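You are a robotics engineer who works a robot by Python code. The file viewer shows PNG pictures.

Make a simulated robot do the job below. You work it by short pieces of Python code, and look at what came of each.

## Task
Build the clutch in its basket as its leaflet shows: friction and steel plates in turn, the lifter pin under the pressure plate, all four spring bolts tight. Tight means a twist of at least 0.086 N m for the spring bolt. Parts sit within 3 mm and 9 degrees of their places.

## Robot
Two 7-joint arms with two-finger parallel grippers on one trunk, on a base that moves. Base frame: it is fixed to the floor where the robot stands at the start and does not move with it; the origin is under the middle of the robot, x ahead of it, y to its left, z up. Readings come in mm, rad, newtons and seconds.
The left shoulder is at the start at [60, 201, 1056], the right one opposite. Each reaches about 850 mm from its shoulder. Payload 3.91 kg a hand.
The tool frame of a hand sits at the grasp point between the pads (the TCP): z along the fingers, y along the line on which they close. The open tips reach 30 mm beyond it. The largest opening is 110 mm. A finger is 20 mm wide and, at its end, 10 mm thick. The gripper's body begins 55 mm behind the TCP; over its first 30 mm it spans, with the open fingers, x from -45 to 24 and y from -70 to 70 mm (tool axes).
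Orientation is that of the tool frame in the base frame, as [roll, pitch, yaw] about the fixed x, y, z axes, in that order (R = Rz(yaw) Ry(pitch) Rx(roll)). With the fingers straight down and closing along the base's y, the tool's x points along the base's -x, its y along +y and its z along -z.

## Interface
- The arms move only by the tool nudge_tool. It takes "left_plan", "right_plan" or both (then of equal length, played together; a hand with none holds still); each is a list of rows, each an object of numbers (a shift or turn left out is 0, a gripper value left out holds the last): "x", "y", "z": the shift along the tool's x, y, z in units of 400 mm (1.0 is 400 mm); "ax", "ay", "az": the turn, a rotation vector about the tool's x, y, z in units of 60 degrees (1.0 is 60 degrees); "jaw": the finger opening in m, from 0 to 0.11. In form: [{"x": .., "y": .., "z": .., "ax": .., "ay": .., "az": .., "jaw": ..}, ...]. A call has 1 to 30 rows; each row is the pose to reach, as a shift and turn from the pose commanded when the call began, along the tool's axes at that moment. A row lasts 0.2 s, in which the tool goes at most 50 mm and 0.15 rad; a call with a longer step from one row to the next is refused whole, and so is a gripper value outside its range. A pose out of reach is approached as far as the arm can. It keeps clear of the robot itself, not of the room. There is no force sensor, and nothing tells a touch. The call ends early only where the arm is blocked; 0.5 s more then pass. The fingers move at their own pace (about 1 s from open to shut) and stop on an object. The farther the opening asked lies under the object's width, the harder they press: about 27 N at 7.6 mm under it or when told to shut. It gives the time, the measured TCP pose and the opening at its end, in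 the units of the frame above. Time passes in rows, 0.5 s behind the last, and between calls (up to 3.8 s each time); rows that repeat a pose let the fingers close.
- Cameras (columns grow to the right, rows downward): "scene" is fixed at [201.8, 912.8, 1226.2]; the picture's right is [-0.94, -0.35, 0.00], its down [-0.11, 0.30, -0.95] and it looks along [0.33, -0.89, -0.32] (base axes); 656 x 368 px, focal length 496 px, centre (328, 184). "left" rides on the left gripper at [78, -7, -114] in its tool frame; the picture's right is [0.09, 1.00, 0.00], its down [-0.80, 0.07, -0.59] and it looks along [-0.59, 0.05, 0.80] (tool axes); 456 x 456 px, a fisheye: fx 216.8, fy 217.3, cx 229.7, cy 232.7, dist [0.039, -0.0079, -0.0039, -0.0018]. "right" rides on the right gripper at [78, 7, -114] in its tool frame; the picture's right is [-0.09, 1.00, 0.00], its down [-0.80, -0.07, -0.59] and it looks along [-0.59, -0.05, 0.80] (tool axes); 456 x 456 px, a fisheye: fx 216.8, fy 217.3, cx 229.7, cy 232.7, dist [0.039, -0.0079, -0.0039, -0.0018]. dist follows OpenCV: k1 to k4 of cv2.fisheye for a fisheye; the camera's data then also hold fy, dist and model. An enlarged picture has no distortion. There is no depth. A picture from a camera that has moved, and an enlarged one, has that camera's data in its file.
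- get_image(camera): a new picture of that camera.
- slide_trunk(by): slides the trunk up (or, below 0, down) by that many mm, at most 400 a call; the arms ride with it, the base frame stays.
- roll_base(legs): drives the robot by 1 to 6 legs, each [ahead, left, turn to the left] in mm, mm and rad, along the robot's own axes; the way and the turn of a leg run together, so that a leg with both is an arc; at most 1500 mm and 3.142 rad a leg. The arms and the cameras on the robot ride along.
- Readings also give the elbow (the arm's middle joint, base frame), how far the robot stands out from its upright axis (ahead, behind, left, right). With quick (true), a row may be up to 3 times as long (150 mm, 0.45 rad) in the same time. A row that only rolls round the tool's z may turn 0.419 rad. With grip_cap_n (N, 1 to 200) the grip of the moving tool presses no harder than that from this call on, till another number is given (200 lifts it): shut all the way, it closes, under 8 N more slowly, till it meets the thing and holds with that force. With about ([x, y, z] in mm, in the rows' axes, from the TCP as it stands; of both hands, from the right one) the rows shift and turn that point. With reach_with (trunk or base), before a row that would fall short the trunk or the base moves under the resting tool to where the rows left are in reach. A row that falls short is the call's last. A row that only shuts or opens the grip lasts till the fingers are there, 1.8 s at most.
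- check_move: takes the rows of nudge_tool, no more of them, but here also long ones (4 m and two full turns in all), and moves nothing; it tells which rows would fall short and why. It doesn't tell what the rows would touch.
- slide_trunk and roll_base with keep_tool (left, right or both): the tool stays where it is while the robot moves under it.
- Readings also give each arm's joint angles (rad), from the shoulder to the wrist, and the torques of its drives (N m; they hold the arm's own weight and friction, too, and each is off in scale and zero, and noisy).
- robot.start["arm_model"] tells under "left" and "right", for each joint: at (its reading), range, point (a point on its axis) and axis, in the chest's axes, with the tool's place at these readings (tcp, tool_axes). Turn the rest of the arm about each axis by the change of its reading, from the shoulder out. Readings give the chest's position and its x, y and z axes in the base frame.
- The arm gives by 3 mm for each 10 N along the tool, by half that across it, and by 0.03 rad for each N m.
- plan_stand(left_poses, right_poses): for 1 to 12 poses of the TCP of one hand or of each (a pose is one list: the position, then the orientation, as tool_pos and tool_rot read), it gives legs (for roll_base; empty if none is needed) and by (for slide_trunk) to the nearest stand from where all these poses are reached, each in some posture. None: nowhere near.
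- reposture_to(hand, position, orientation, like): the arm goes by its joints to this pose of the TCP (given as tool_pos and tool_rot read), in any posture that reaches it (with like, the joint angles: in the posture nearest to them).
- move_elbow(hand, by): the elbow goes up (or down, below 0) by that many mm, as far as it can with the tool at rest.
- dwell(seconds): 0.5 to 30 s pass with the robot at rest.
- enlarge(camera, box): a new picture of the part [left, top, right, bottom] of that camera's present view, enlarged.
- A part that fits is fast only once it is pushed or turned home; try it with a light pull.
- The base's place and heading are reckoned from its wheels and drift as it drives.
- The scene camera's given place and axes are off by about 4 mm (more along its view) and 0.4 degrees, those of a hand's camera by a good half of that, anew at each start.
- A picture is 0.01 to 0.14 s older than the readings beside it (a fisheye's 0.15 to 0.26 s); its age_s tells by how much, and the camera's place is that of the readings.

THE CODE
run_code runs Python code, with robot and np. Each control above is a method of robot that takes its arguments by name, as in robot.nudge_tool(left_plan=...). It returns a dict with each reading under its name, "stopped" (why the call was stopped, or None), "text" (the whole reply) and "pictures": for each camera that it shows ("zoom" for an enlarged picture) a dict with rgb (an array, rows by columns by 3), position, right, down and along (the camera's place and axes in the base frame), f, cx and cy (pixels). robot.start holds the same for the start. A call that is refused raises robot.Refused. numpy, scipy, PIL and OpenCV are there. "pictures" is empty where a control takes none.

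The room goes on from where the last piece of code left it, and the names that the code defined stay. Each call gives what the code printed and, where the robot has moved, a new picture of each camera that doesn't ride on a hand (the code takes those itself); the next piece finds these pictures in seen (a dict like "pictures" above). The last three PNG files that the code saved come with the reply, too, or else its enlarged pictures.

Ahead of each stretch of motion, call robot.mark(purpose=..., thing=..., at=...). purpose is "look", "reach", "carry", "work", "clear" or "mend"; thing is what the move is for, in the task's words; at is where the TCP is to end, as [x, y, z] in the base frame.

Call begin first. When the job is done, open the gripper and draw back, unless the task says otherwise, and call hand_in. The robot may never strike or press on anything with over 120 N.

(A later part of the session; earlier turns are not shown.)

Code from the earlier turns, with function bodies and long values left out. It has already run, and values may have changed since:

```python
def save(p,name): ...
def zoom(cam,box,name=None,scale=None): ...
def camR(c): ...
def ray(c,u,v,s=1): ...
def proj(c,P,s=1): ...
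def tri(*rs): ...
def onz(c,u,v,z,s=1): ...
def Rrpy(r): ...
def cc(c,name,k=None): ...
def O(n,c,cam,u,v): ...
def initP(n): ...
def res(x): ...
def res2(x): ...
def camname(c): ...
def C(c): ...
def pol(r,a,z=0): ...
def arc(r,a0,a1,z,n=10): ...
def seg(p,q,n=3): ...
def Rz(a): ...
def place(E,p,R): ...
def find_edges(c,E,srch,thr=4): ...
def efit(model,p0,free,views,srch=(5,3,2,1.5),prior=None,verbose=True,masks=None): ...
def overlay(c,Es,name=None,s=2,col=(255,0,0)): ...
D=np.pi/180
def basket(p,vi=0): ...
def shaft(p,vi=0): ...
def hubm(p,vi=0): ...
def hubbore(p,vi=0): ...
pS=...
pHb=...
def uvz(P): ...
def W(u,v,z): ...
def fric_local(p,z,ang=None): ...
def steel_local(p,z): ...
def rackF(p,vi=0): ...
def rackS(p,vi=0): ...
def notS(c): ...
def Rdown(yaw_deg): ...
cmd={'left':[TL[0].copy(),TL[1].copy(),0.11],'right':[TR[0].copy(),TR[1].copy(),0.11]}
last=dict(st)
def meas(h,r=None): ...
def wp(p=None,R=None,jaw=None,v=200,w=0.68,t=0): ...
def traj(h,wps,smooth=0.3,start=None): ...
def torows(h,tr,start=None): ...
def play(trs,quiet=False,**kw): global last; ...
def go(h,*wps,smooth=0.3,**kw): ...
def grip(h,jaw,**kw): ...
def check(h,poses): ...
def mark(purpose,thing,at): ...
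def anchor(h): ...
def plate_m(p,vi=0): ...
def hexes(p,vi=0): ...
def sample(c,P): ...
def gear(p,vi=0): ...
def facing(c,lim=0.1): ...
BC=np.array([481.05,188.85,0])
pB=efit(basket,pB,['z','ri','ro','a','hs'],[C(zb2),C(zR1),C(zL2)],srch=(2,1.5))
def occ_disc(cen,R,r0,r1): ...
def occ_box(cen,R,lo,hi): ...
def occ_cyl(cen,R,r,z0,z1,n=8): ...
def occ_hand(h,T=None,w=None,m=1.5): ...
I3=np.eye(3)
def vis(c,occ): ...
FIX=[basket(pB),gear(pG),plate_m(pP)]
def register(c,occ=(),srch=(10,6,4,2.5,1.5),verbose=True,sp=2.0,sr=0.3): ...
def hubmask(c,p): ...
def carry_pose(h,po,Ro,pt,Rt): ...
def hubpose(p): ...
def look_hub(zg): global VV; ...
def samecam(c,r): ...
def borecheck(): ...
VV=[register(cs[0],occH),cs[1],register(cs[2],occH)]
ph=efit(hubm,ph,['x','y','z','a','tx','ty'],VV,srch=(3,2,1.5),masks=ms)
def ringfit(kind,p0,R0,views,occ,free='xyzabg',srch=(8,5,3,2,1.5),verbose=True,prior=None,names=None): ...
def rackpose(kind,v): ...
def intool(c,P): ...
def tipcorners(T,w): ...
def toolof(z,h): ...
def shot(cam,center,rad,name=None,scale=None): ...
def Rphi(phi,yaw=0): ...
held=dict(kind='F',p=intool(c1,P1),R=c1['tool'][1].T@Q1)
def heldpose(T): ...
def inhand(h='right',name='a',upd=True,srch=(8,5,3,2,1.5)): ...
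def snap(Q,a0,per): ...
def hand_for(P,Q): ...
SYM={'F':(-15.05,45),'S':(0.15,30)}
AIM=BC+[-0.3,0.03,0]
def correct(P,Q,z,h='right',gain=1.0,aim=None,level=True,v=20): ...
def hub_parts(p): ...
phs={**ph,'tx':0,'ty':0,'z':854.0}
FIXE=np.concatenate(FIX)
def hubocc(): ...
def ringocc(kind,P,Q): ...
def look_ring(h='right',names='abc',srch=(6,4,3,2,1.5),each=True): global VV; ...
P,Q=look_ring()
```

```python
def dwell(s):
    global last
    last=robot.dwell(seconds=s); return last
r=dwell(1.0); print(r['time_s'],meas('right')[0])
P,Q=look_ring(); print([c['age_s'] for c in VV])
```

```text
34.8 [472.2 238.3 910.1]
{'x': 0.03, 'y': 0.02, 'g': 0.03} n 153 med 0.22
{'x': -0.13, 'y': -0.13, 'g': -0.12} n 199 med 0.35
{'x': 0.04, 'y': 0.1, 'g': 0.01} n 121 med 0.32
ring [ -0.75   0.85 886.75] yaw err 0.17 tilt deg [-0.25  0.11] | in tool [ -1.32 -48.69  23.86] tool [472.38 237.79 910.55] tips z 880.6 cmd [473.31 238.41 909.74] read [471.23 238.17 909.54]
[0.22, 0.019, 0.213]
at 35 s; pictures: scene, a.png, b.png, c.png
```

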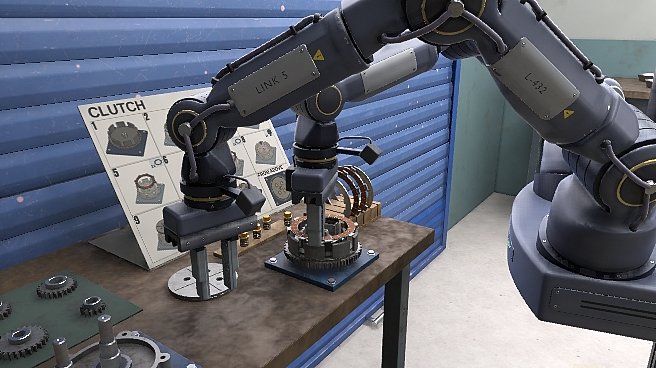

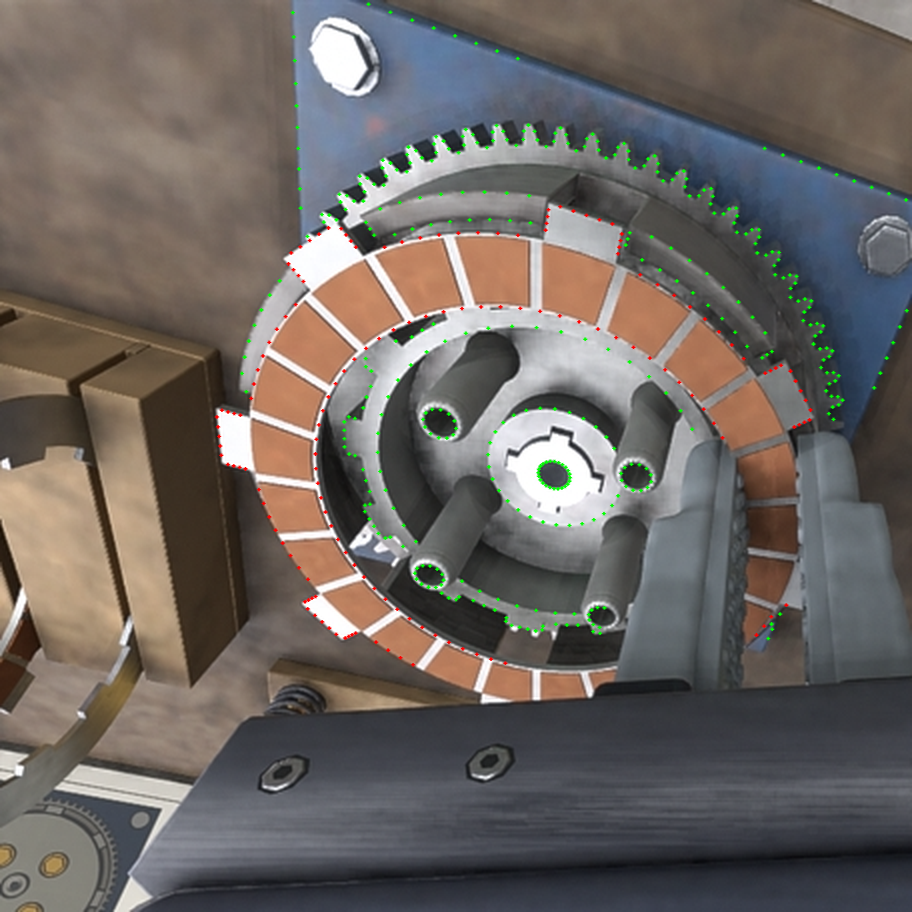

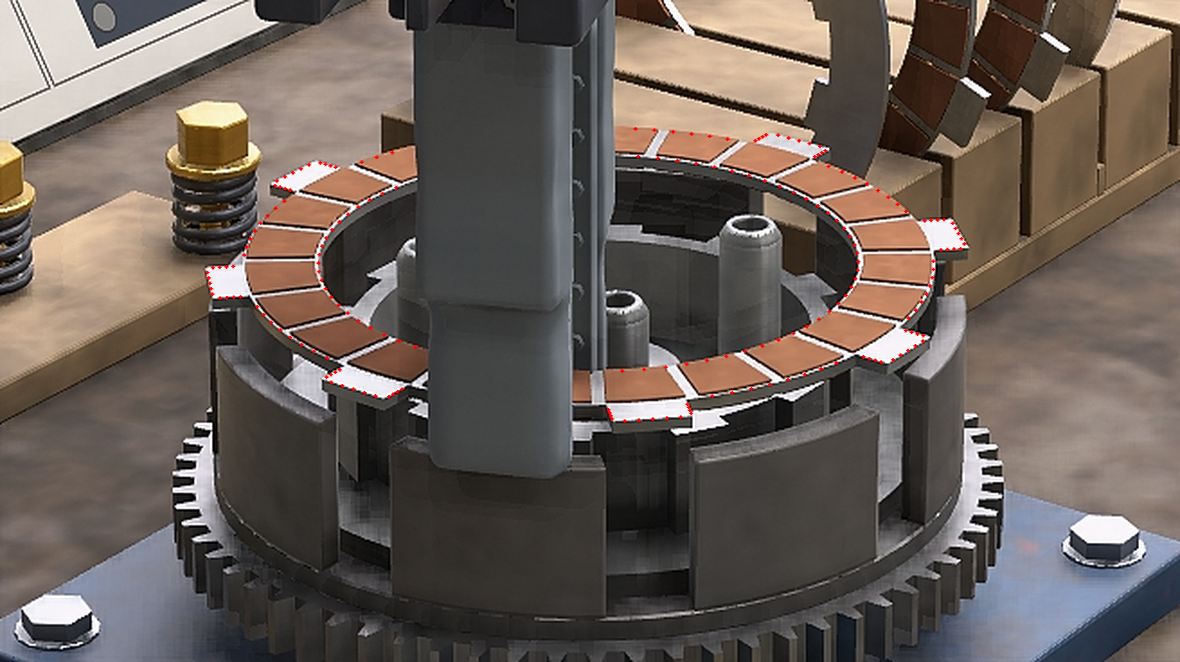

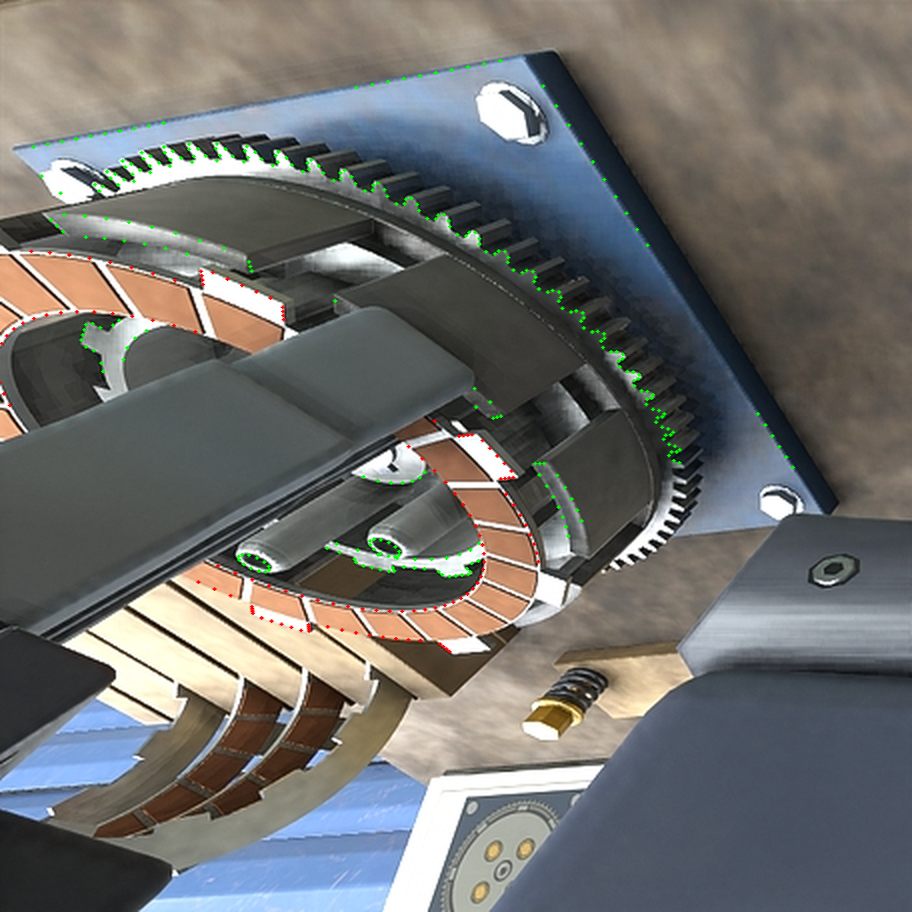

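```python
def correct(P,Q,z,h='right',gain=1.0,aim=None,level=True,v=15,settle=0.5):
    Qt,da=snap(Q,*SYM[held['kind']]); tg=(AIM if aim is None else aim)+[0,0,z]
    if not level: Qt=Rz(-da*D*gain)@Q
    p,R=carry_pose(h,P,Q,P+(tg-P)*gain,Qt)
    go(h,wp(p,R,v=v,t=0.2),smooth=0.2); dwell(settle)
correct(P,Q,886.9,level=False,gain=0.9)
P,Q=look_ring()
```

```text
right t 35.6 pos [470.8 236.9 910.3] err [-3.05 -0.79  0.42] rot err deg [-0.06 -0.1   0.15] jaw 10.2 q [-0.83  1.35 -0.04  0.78 -0.21  1.27  0.77]
{'x': 0.04, 'y': 0.03, 'g': 0.03} n 155 med 0.22
{'x': -0.11, 'y': -0.16, 'g': -0.12} n 198 med 0.35
{'x': 0.05, 'y': 0.11, 'g': 0.02} n 120 med 0.28
ring [ -0.79   0.14 886.82] yaw err 0.16 tilt deg [-0.27  0.1 ] | in tool [ -1.3  -48.67  23.89] tool [472.39 237.08 910.62] tips z 880.6 cmd [473.85 237.69 909.88] read [471.52 237.92 910.14]
at 36 s; pictures: scene, a.png, b.png, c.png
```

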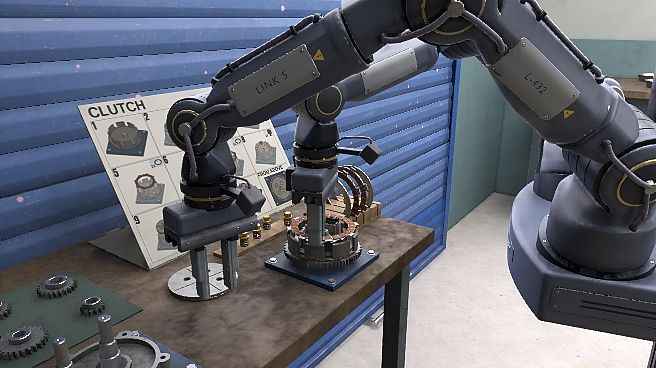

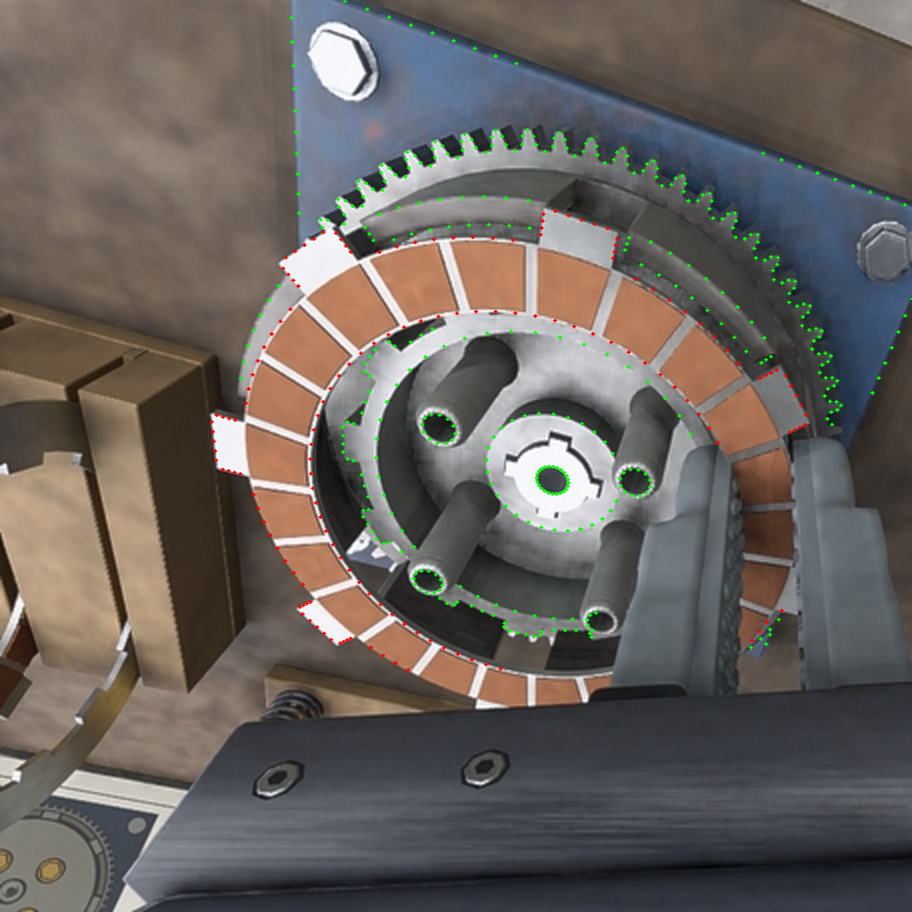

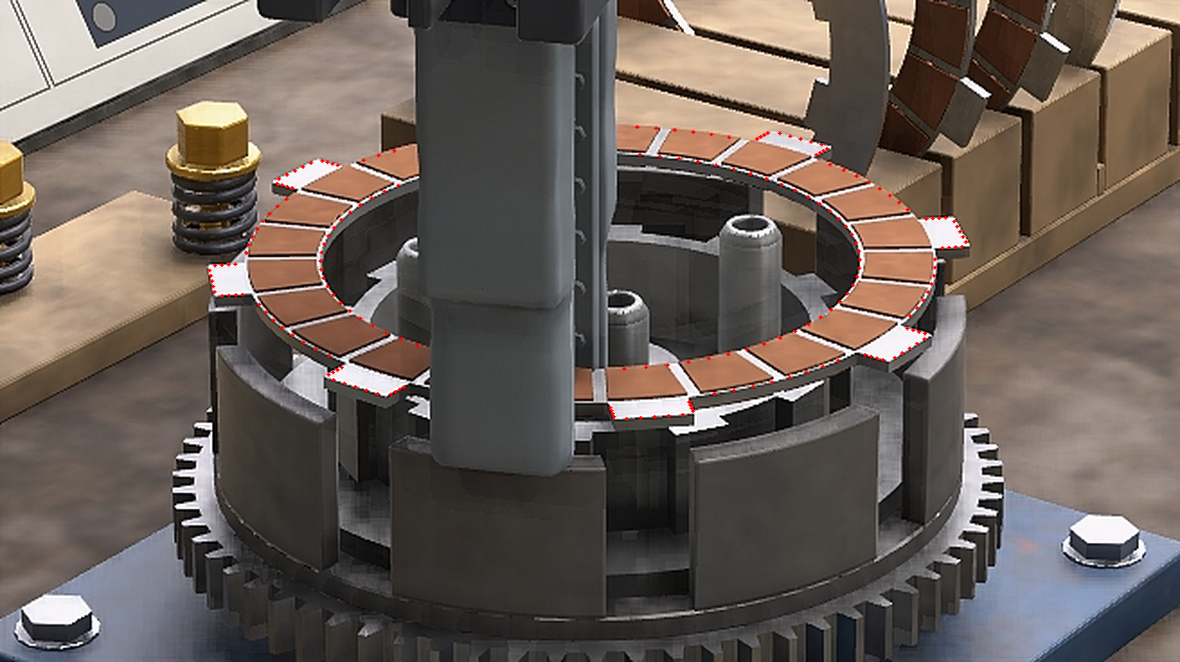

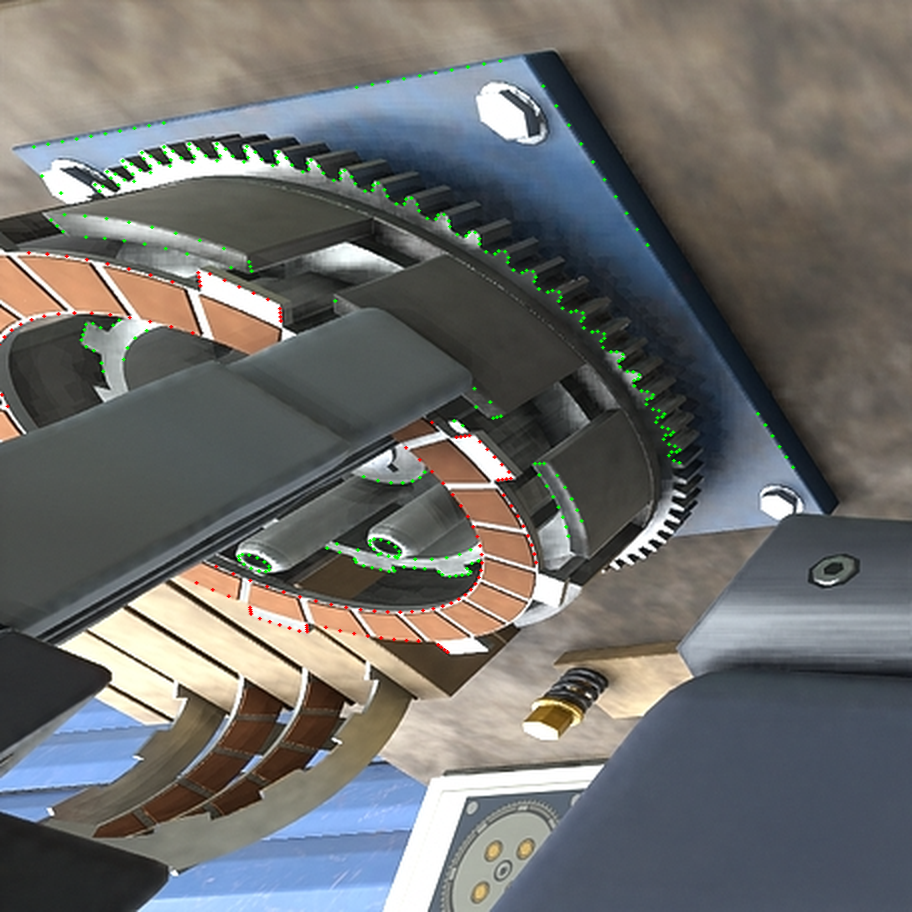

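```python
correct(P,Q,886.8,level=False,gain=1.0)
P,Q=look_ring()
```

```text
right t 36.8 pos [472.6 236.4 911.7] err [-1.88 -1.2   1.84] rot err deg [-0.02  0.08 -0.21] jaw 10.2 q [-0.83  1.35 -0.04  0.78 -0.21  1.27  0.78]
{'x': 0.05, 'y': 0.02, 'g': 0.02} n 155 med 0.21
{'x': -0.12, 'y': -0.1, 'g': -0.1} n 199 med 0.35
{'x': 0.02, 'y': 0.12, 'g': -0.03} n 123 med 0.33
ring [ -0.54  -0.14 886.86] yaw err -0.37 tilt deg [-0.19  0.14] | in tool [ -1.29 -48.72  23.94] tool [473.11 236.93 910.72] tips z 880.7 cmd [474.48 237.6  909.86] read [473.05 237.16 911.67]
at 37 s; pictures: scene, a.png, b.png, c.png
```

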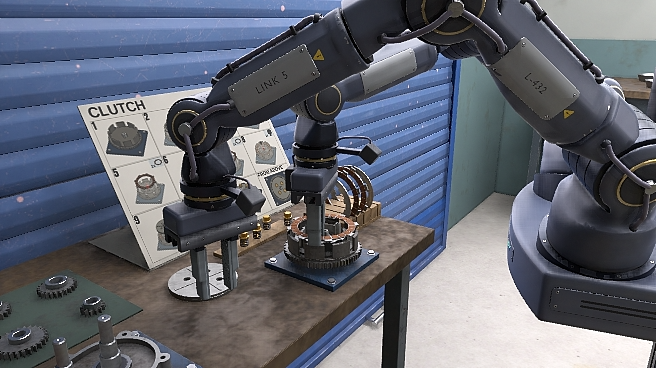

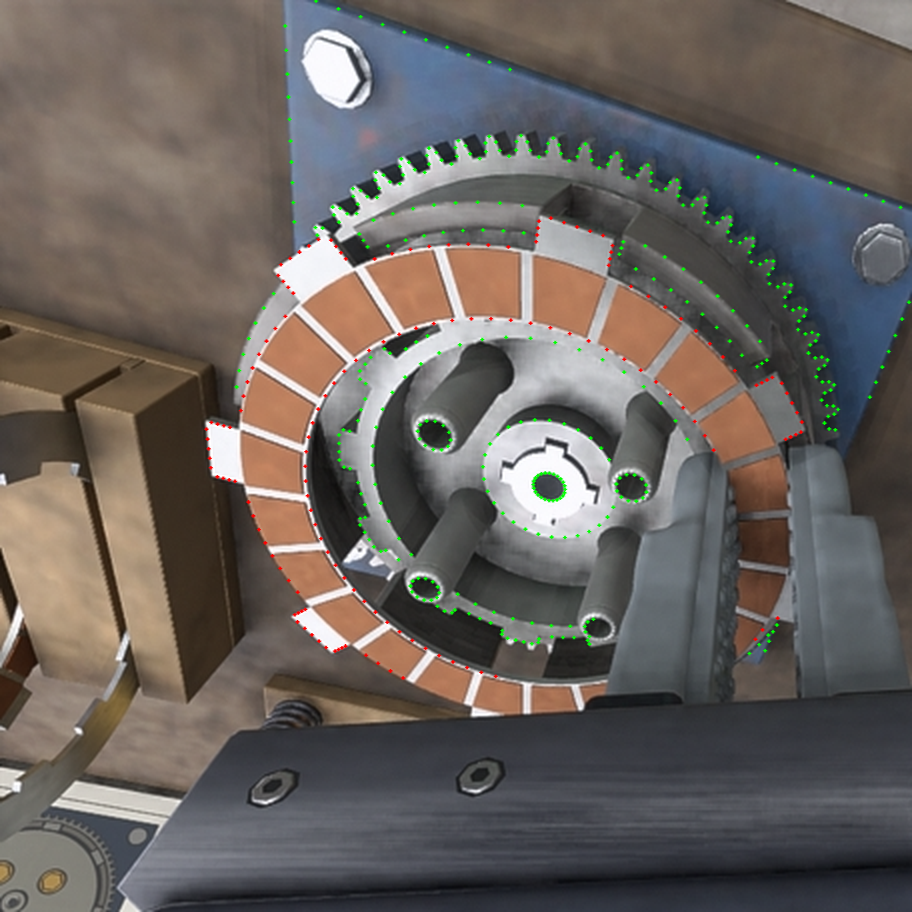

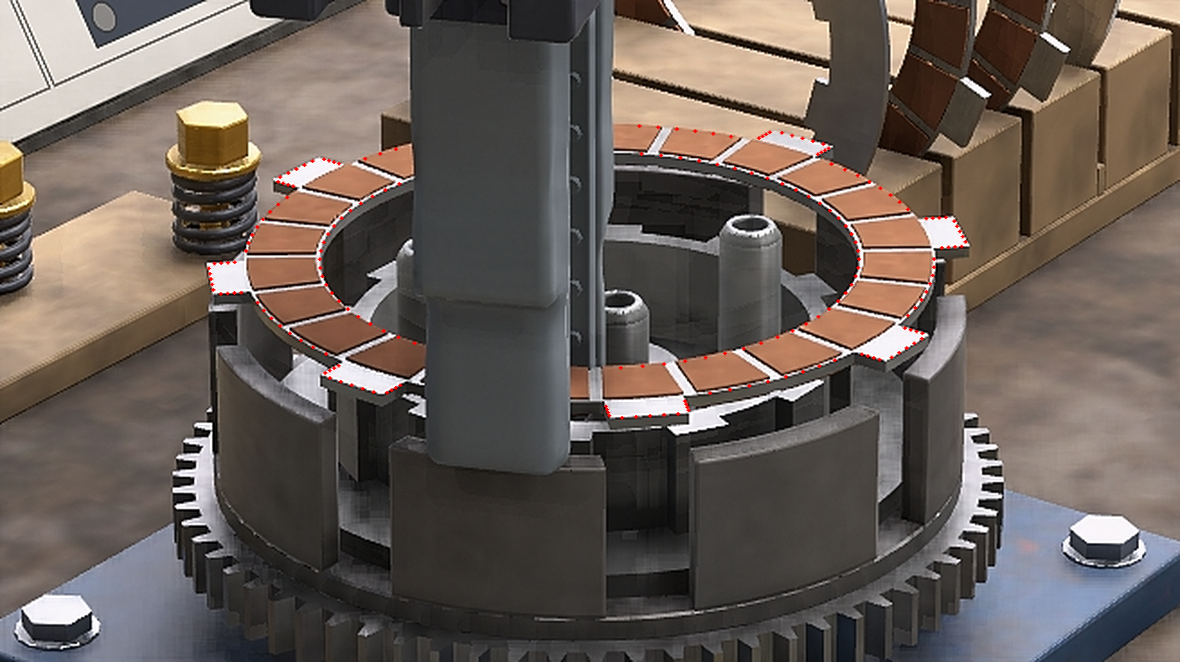

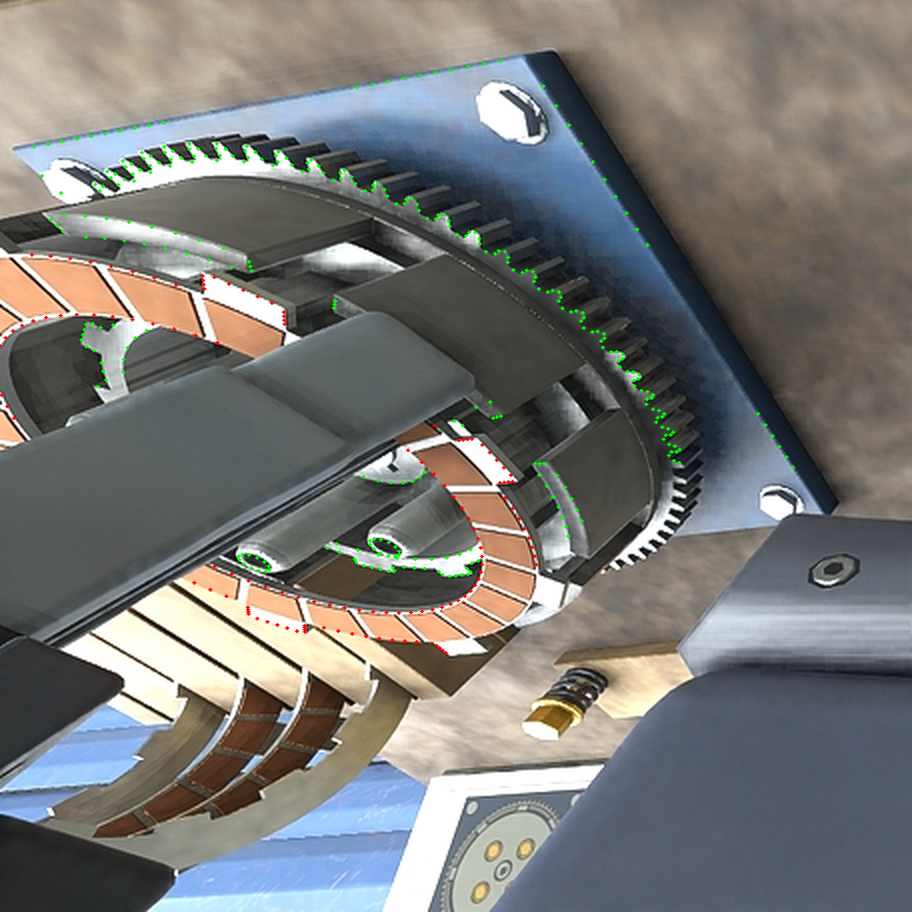

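```python
go('right',wp(None,Rz(0.33*D)@cmd['right'][1],t=0.2),smooth=0.2); dwell(0.5)
P,Q=look_ring()
```

```text
right t 37.8 pos [473.6 238.1 910.3] err [-0.88  0.5   0.44] rot err deg [-0.08  0.01 -0.02] jaw 10.2 q [-0.83  1.36 -0.04  0.77 -0.21  1.28  0.77]
{'x': 0.05, 'y': 0.04, 'g': 0.03} n 154 med 0.23
{'x': -0.13, 'y': -0.07, 'g': -0.1} n 199 med 0.32
{'x': 0.01, 'y': 0.1, 'g': -0.03} n 121 med 0.32
ring [  0.03   0.69 886.87] yaw err 0.16 tilt deg [-0.16  0.14] | in tool [ -1.29 -48.72  23.89] tool [473.26 237.68 910.68] tips z 880.7 cmd [474.48 237.6  909.86] read [472.65 237.62 910.08]
at 38 s; pictures: scene, a.png, b.png, c.png
```

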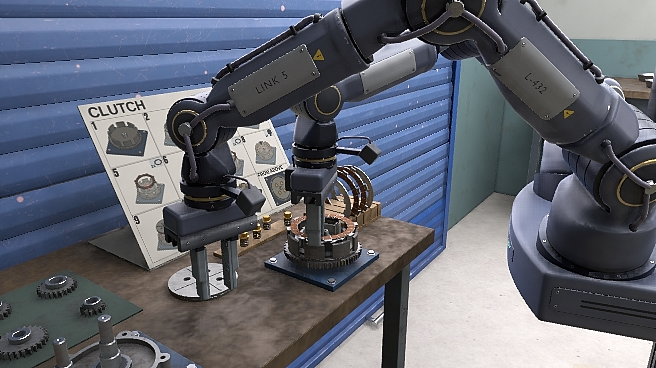

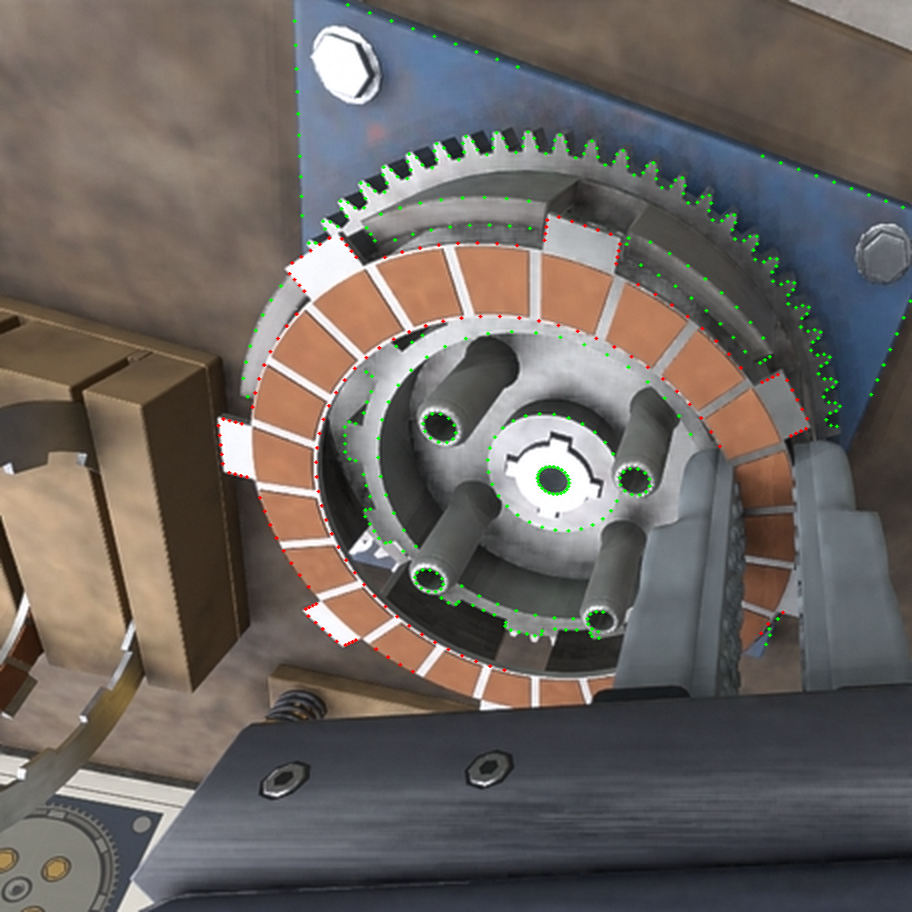

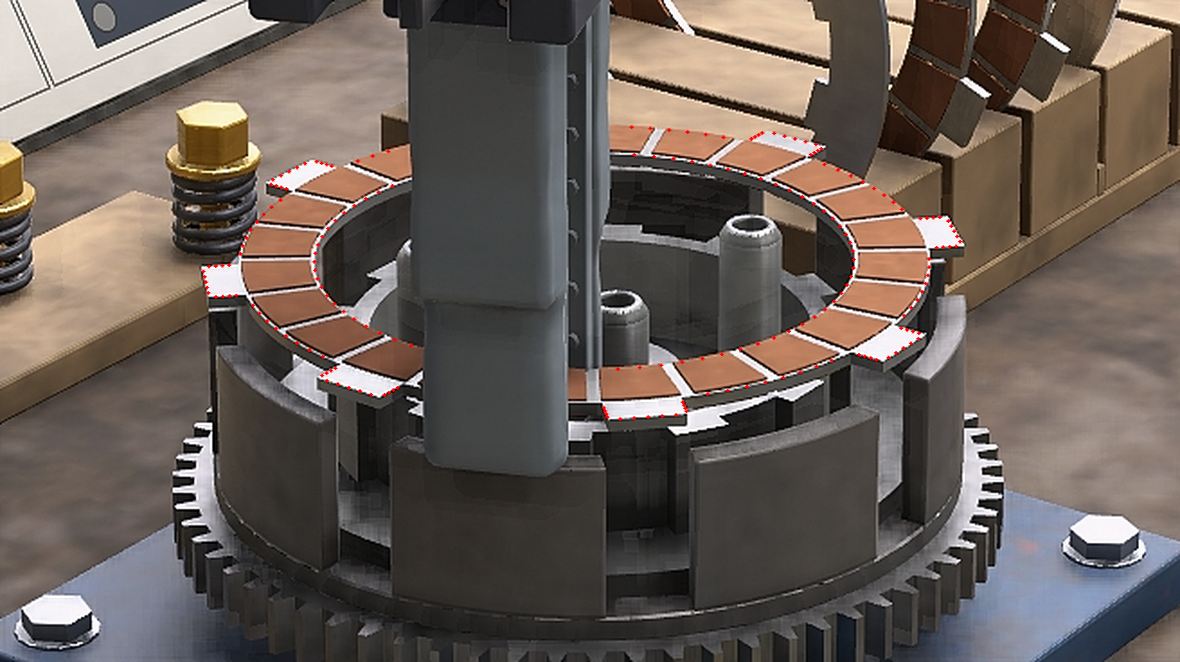

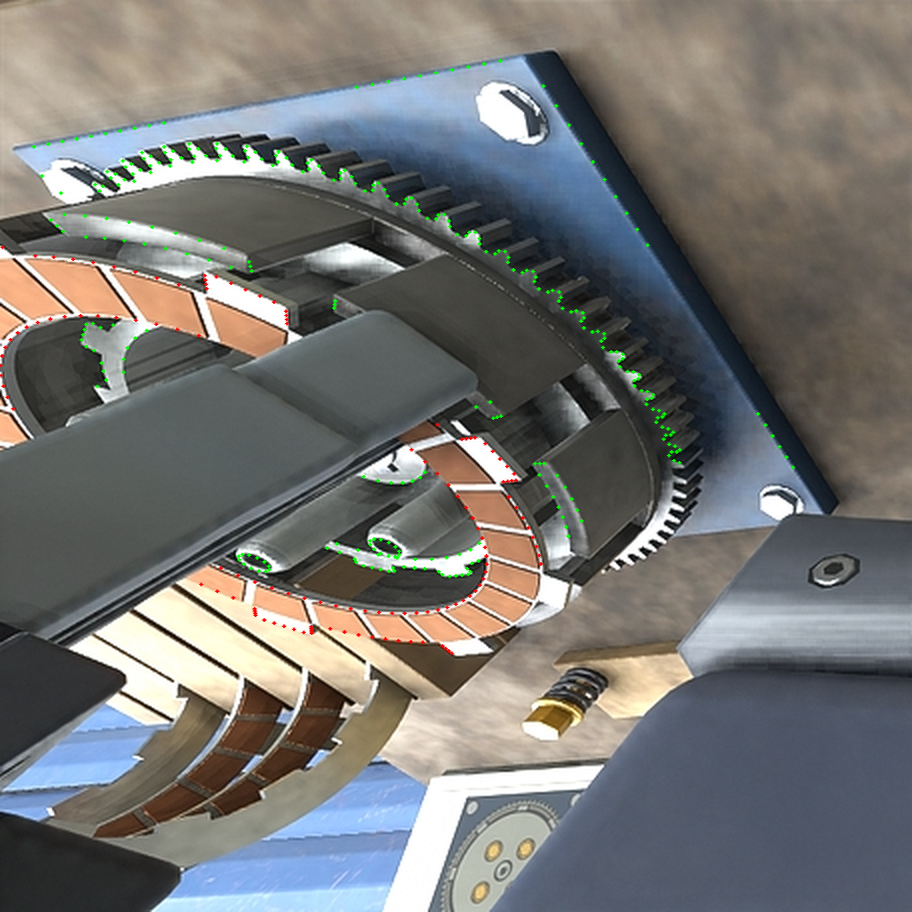

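```python
def margins(P,Q):
    d=(P-BC)[:2]; da=snap(Q,*SYM[held['kind']])[1]*D; dh=d-(np.array([phs['x'],phs['y']])-BC[:2])
    if held['kind']=='F':
        a=(-15+45*np.arange(8))*D; e=-np.sin(a)*d[0]+np.cos(a)*d[1]+56.2*da
        return 0.6-abs(e).max(),0.65-np.linalg.norm(dh)
    a=(30*np.arange(12))*D; e=-np.sin(a)*dh[0]+np.cos(a)*dh[1]+41*da
    return 0.75-abs(e).max(),0.55-np.linalg.norm(dh)
def trim(P,Q,z,h='right',n=4,ok=(0.12,0.05)):
    for i in range(n):
        m=margins(P,Q); print('margins',np.round(m,2))
        if m[0]>=ok[0] and m[1]>=ok[1] and abs(P[2]-z)<0.9: return P,Q,True
        da=snap(Q,*SYM[held['kind']])[1]; e=AIM+[0,0,z]-P
        if abs(e[2])<0.4: e[2]=0
        dR=Rz(-da*D*0.8) if abs(da)>0.25 else I3
        p,R=carry_pose(h,P,Q,P+e*0.85,dR@Q)
        go(h,wp(p,R,v=15,t=0.2),smooth=0.2,quiet=True); dwell(0.5)
        P,Q=look_ring(h,each=False)
    m=margins(P,Q); print('margins',np.round(m,2))
    return P,Q,(m[0]>=ok[0] and m[1]>=ok[1])
AIM=BC+[-0.22,0.03,0]
P,Q,ok=trim(P,Q,886.8,n=3); print(ok)
```

```text
margins [-0.23 -0.24]
ring [ -0.1   -0.87 886.82] yaw err 0.16 tilt deg [-0.15  0.14] | in tool [ -1.29 -48.71  23.99] tool [473.11 236.11 910.75] tips z 880.7 cmd [474.27 237.04 909.86] read [472.01 236.09 911.16]
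margins [-0.42 -0.41]
ring [  0.23   0.41 886.89] yaw err 0.16 tilt deg [-0.13  0.12] | in tool [ -1.29 -48.7   23.94] tool [473.46 237.38 910.77] tips z 880.8 cmd [474.17 237.8  909.86] read [472.73 237.15 910.51]
margins [-0.01 -0.25]
ring [ -0.29  -0.24 886.84] yaw err 0.15 tilt deg [-0.15  0.13] | in tool [ -1.25 -48.72  23.9 ] tool [472.96 236.76 910.66] tips z 880.7 cmd [473.79 237.48 909.86] read [471.17 236.43 910.73]
margins [0.09 0.21]
False
at 42 s; pictures: scene, a.png, b.png, c.png
```

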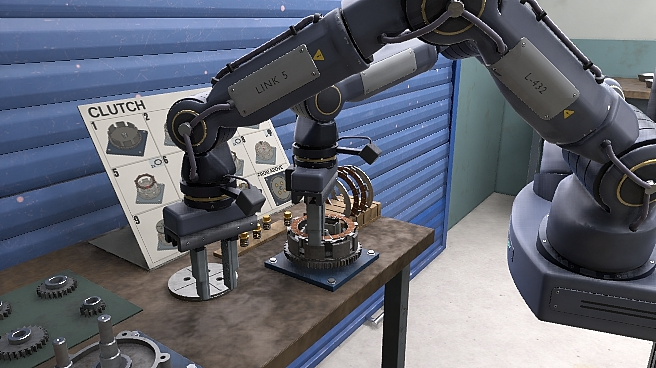

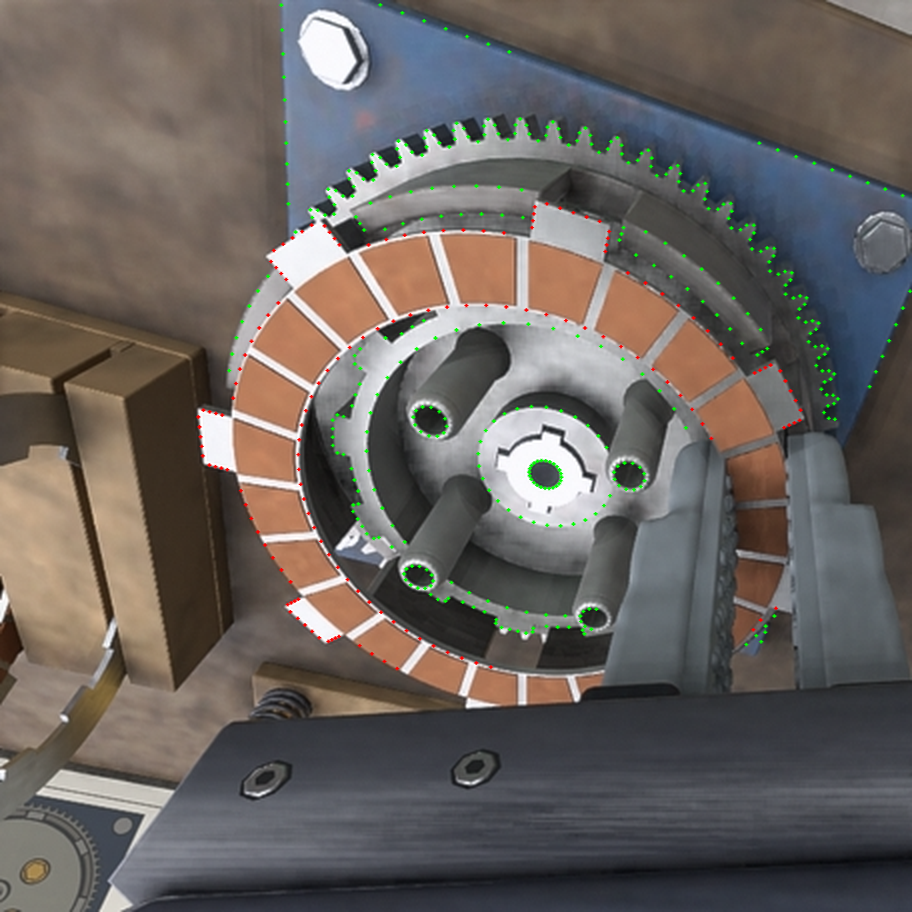

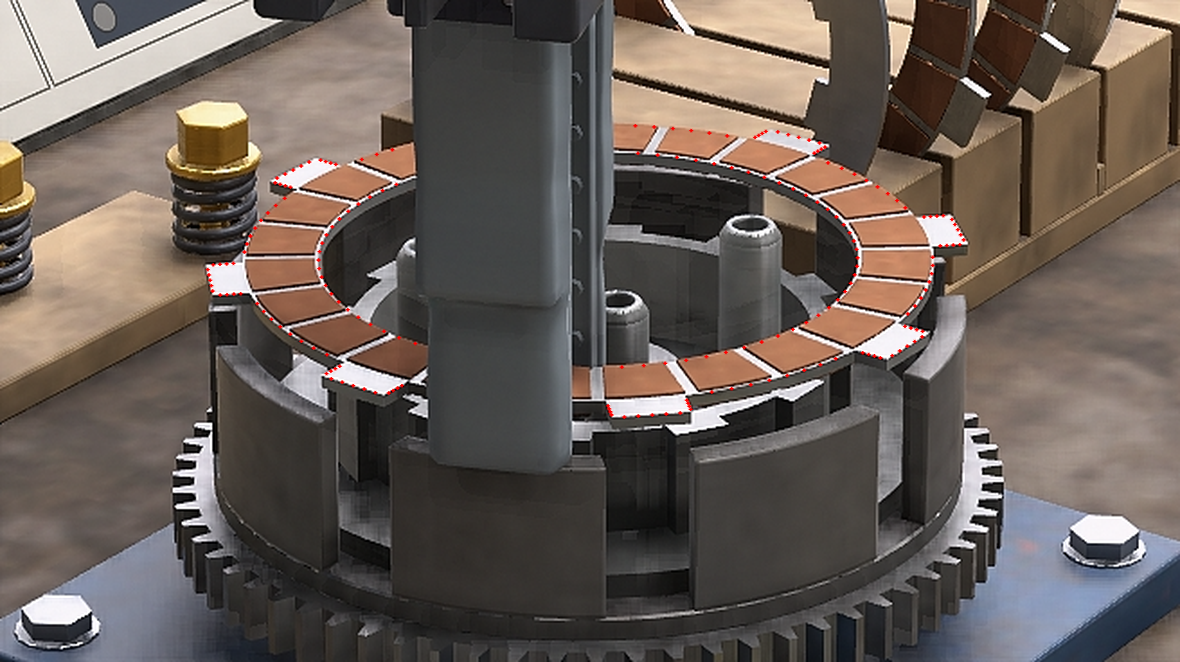

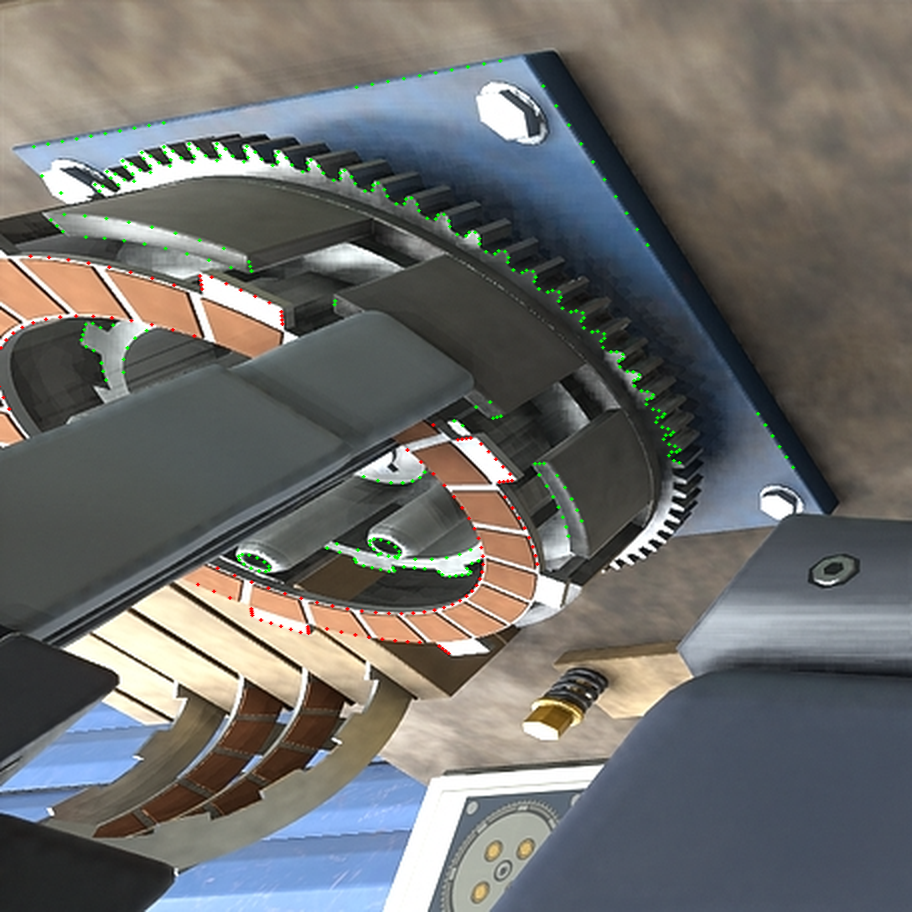

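```python
grip('right',0.018); dwell(0.5)
cs=[shot('right',BC+[0,0,875],80,'a.png'),shot('scene',BC+[0,0,870],90,'b.png'),shot('left',BC+[0,0,878],88,'c.png')]
```

```text
right t 42.5 pos [472.4 236.6 911.7] err [-1.39 -0.88  1.84] rot err deg [-0.21  0.11 -0.02] jaw 18.5 q [-0.82  1.35 -0.04  0.78 -0.21  1.28  0.77]
at 43 s; pictures: scene, a.png, b.png, c.png
```

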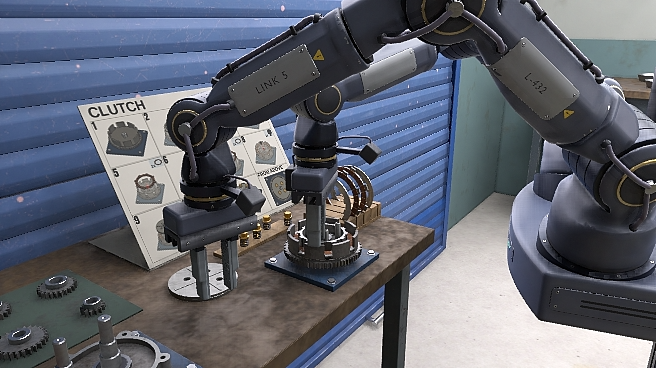

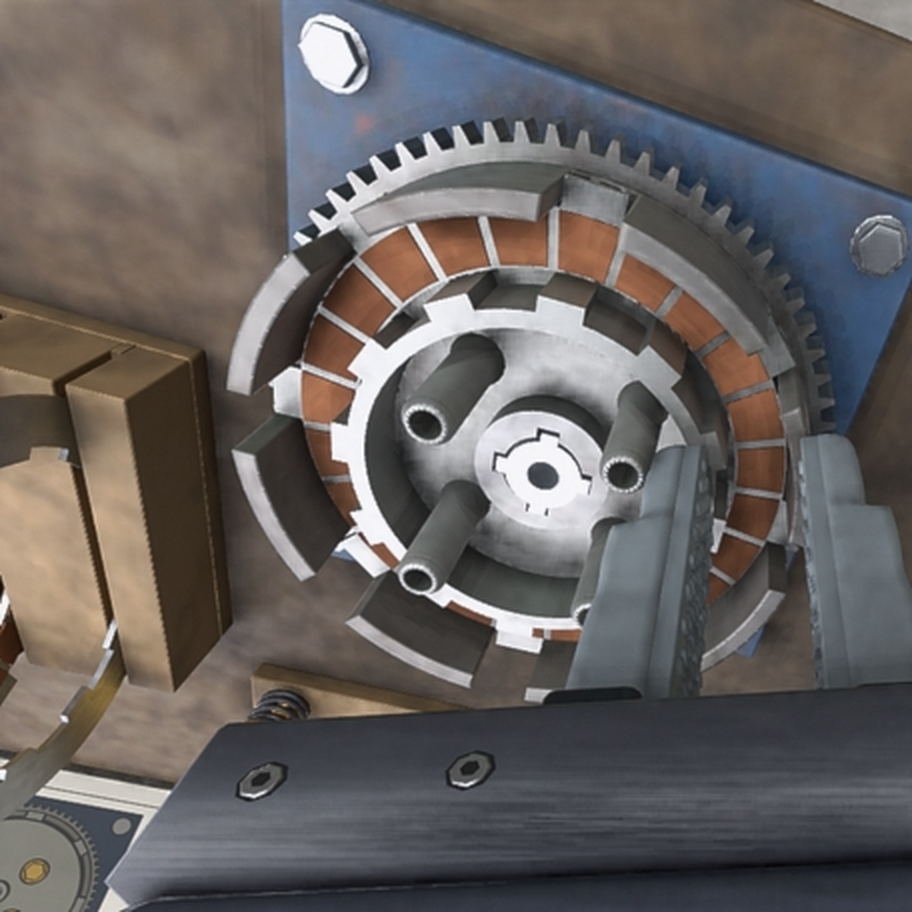

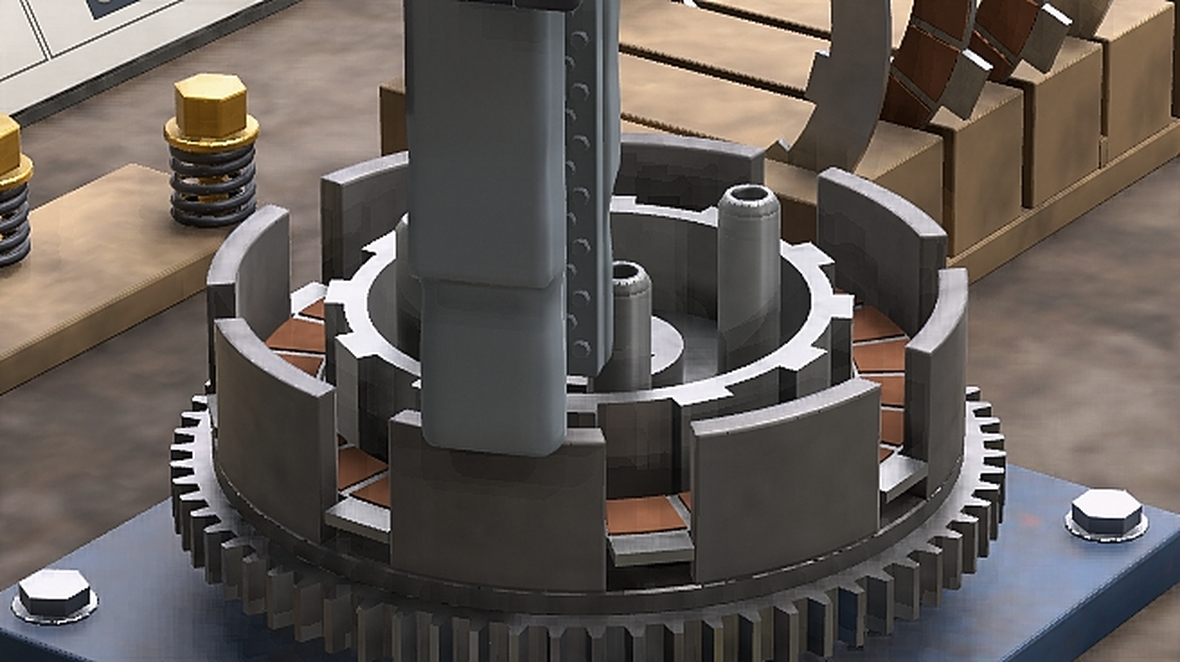

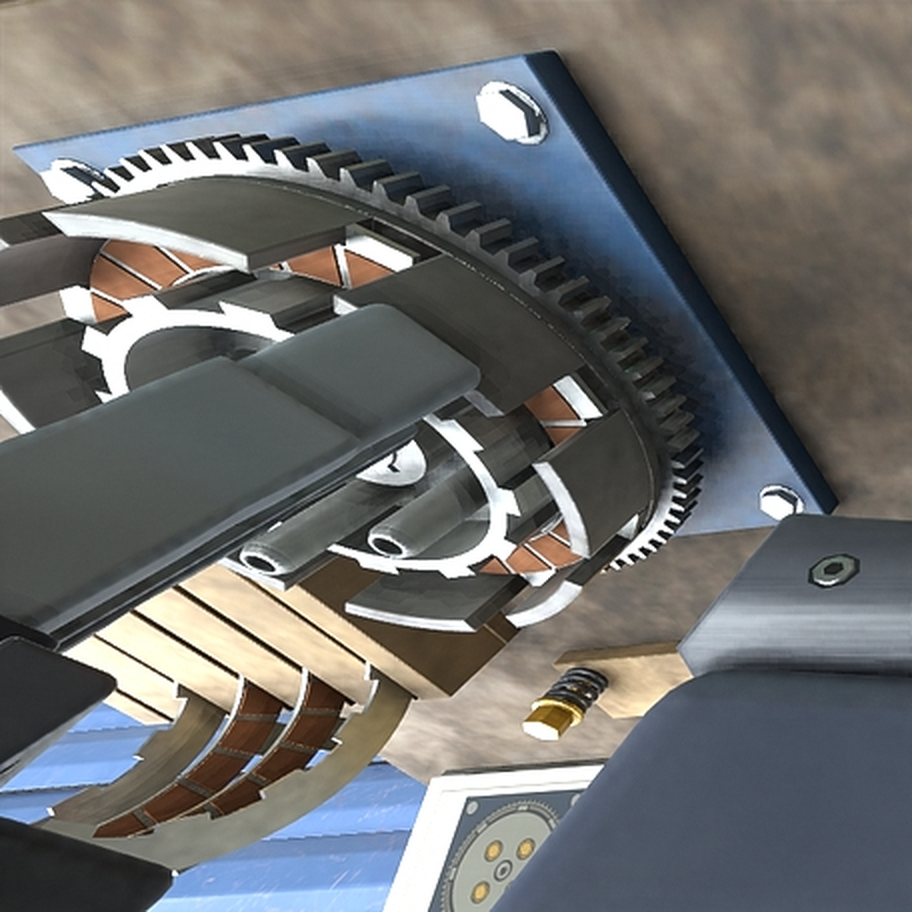

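```python
FIXB=basket(pB)
def set_fix(with_hub=True):
    global FIXE
    FIX[0]=np.concatenate([FIXB,hub_parts(phs)]) if with_hub else FIXB; FIXE=np.concatenate(FIX)
wall=[occ_disc(BC+[0,0,z],I3,55.7,61) for z in np.arange(856,880.1,2)]
def hubtop(p,vi=0):
    E=hubm(p); return np.concatenate([E[:-138],E[-48:]])
def fit_hub(cs,extra=(),names='abc'):
    global phs,VV
    set_fix(False)
    oh=list(extra)+hubocc()
    for c in cs:
        if 'tool' in c: oh+=occ_hand(c['cam'],c['tool'])
    VV=[c if c['cam']=='scene' else register(c,oh+[occ_cyl(BC+[0,0,854],I3,43,5,21,4)],verbose=False) for c in cs]
    ms=[vis(c,oh+wall[-3:-1]) for c in VV]
    p=efit(hubtop,phs,['x','y','z','a','tx','ty'],VV,srch=(7,5,3,2,1.5),masks=ms)
    for c,n,m in zip(VV,names,ms): overlay(c,[hubtop(p)[m(0,hubtop(p)[:,0])]],n+'.png',1.8 if c['cam']=='scene' else 2)
    phs={**p,'tx':0,'ty':0,'z':854.0}; set_fix(True); print('hub offset',np.array([p['x'],p['y']])-BC[:2]); return p
p=fit_hub(cs)
oh=occ_hand('left')+occ_hand('right')+hubocc()
def stack_occ(): 
    sl=[]
    for k in range(8):
        R=Rz((-15+22.5+45*k)*D)
        for da in(-10.5,0,10.5): sl.append(occ_box(BC,R@Rz(da*D),[55.6,-5.9,854],[61,5.9,879.8]))
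    return sl+[occ_cyl(BC+[0,0,854],I3,42.6,17,21.6,4)]
Pf,Qf=ringfit('F',BC+[0,0,860.6],Rz(-15*D),VV,oh+stack_occ(),srch=(4,3,2,1.5),names='c'*0 or None); print(Pf-BC,Qf[:,2])
```

```text
{'x': 480.79, 'y': 188.58, 'z': 854.1, 'a': -13.41, 'tx': 0.18, 'ty': -0.06} n 412 med 0.31
hub offset [-0.26 -0.27]
{'x': 0.08, 'y': -0.03, 'z': -0.72, 'a': -0.05, 'b': 0.02, 'g': 0.75} n 189 med 0.24
[  0.08  -0.03 859.88] [0. 0. 1.]
at 43 s; pictures: a.png, b.png, c.png
```

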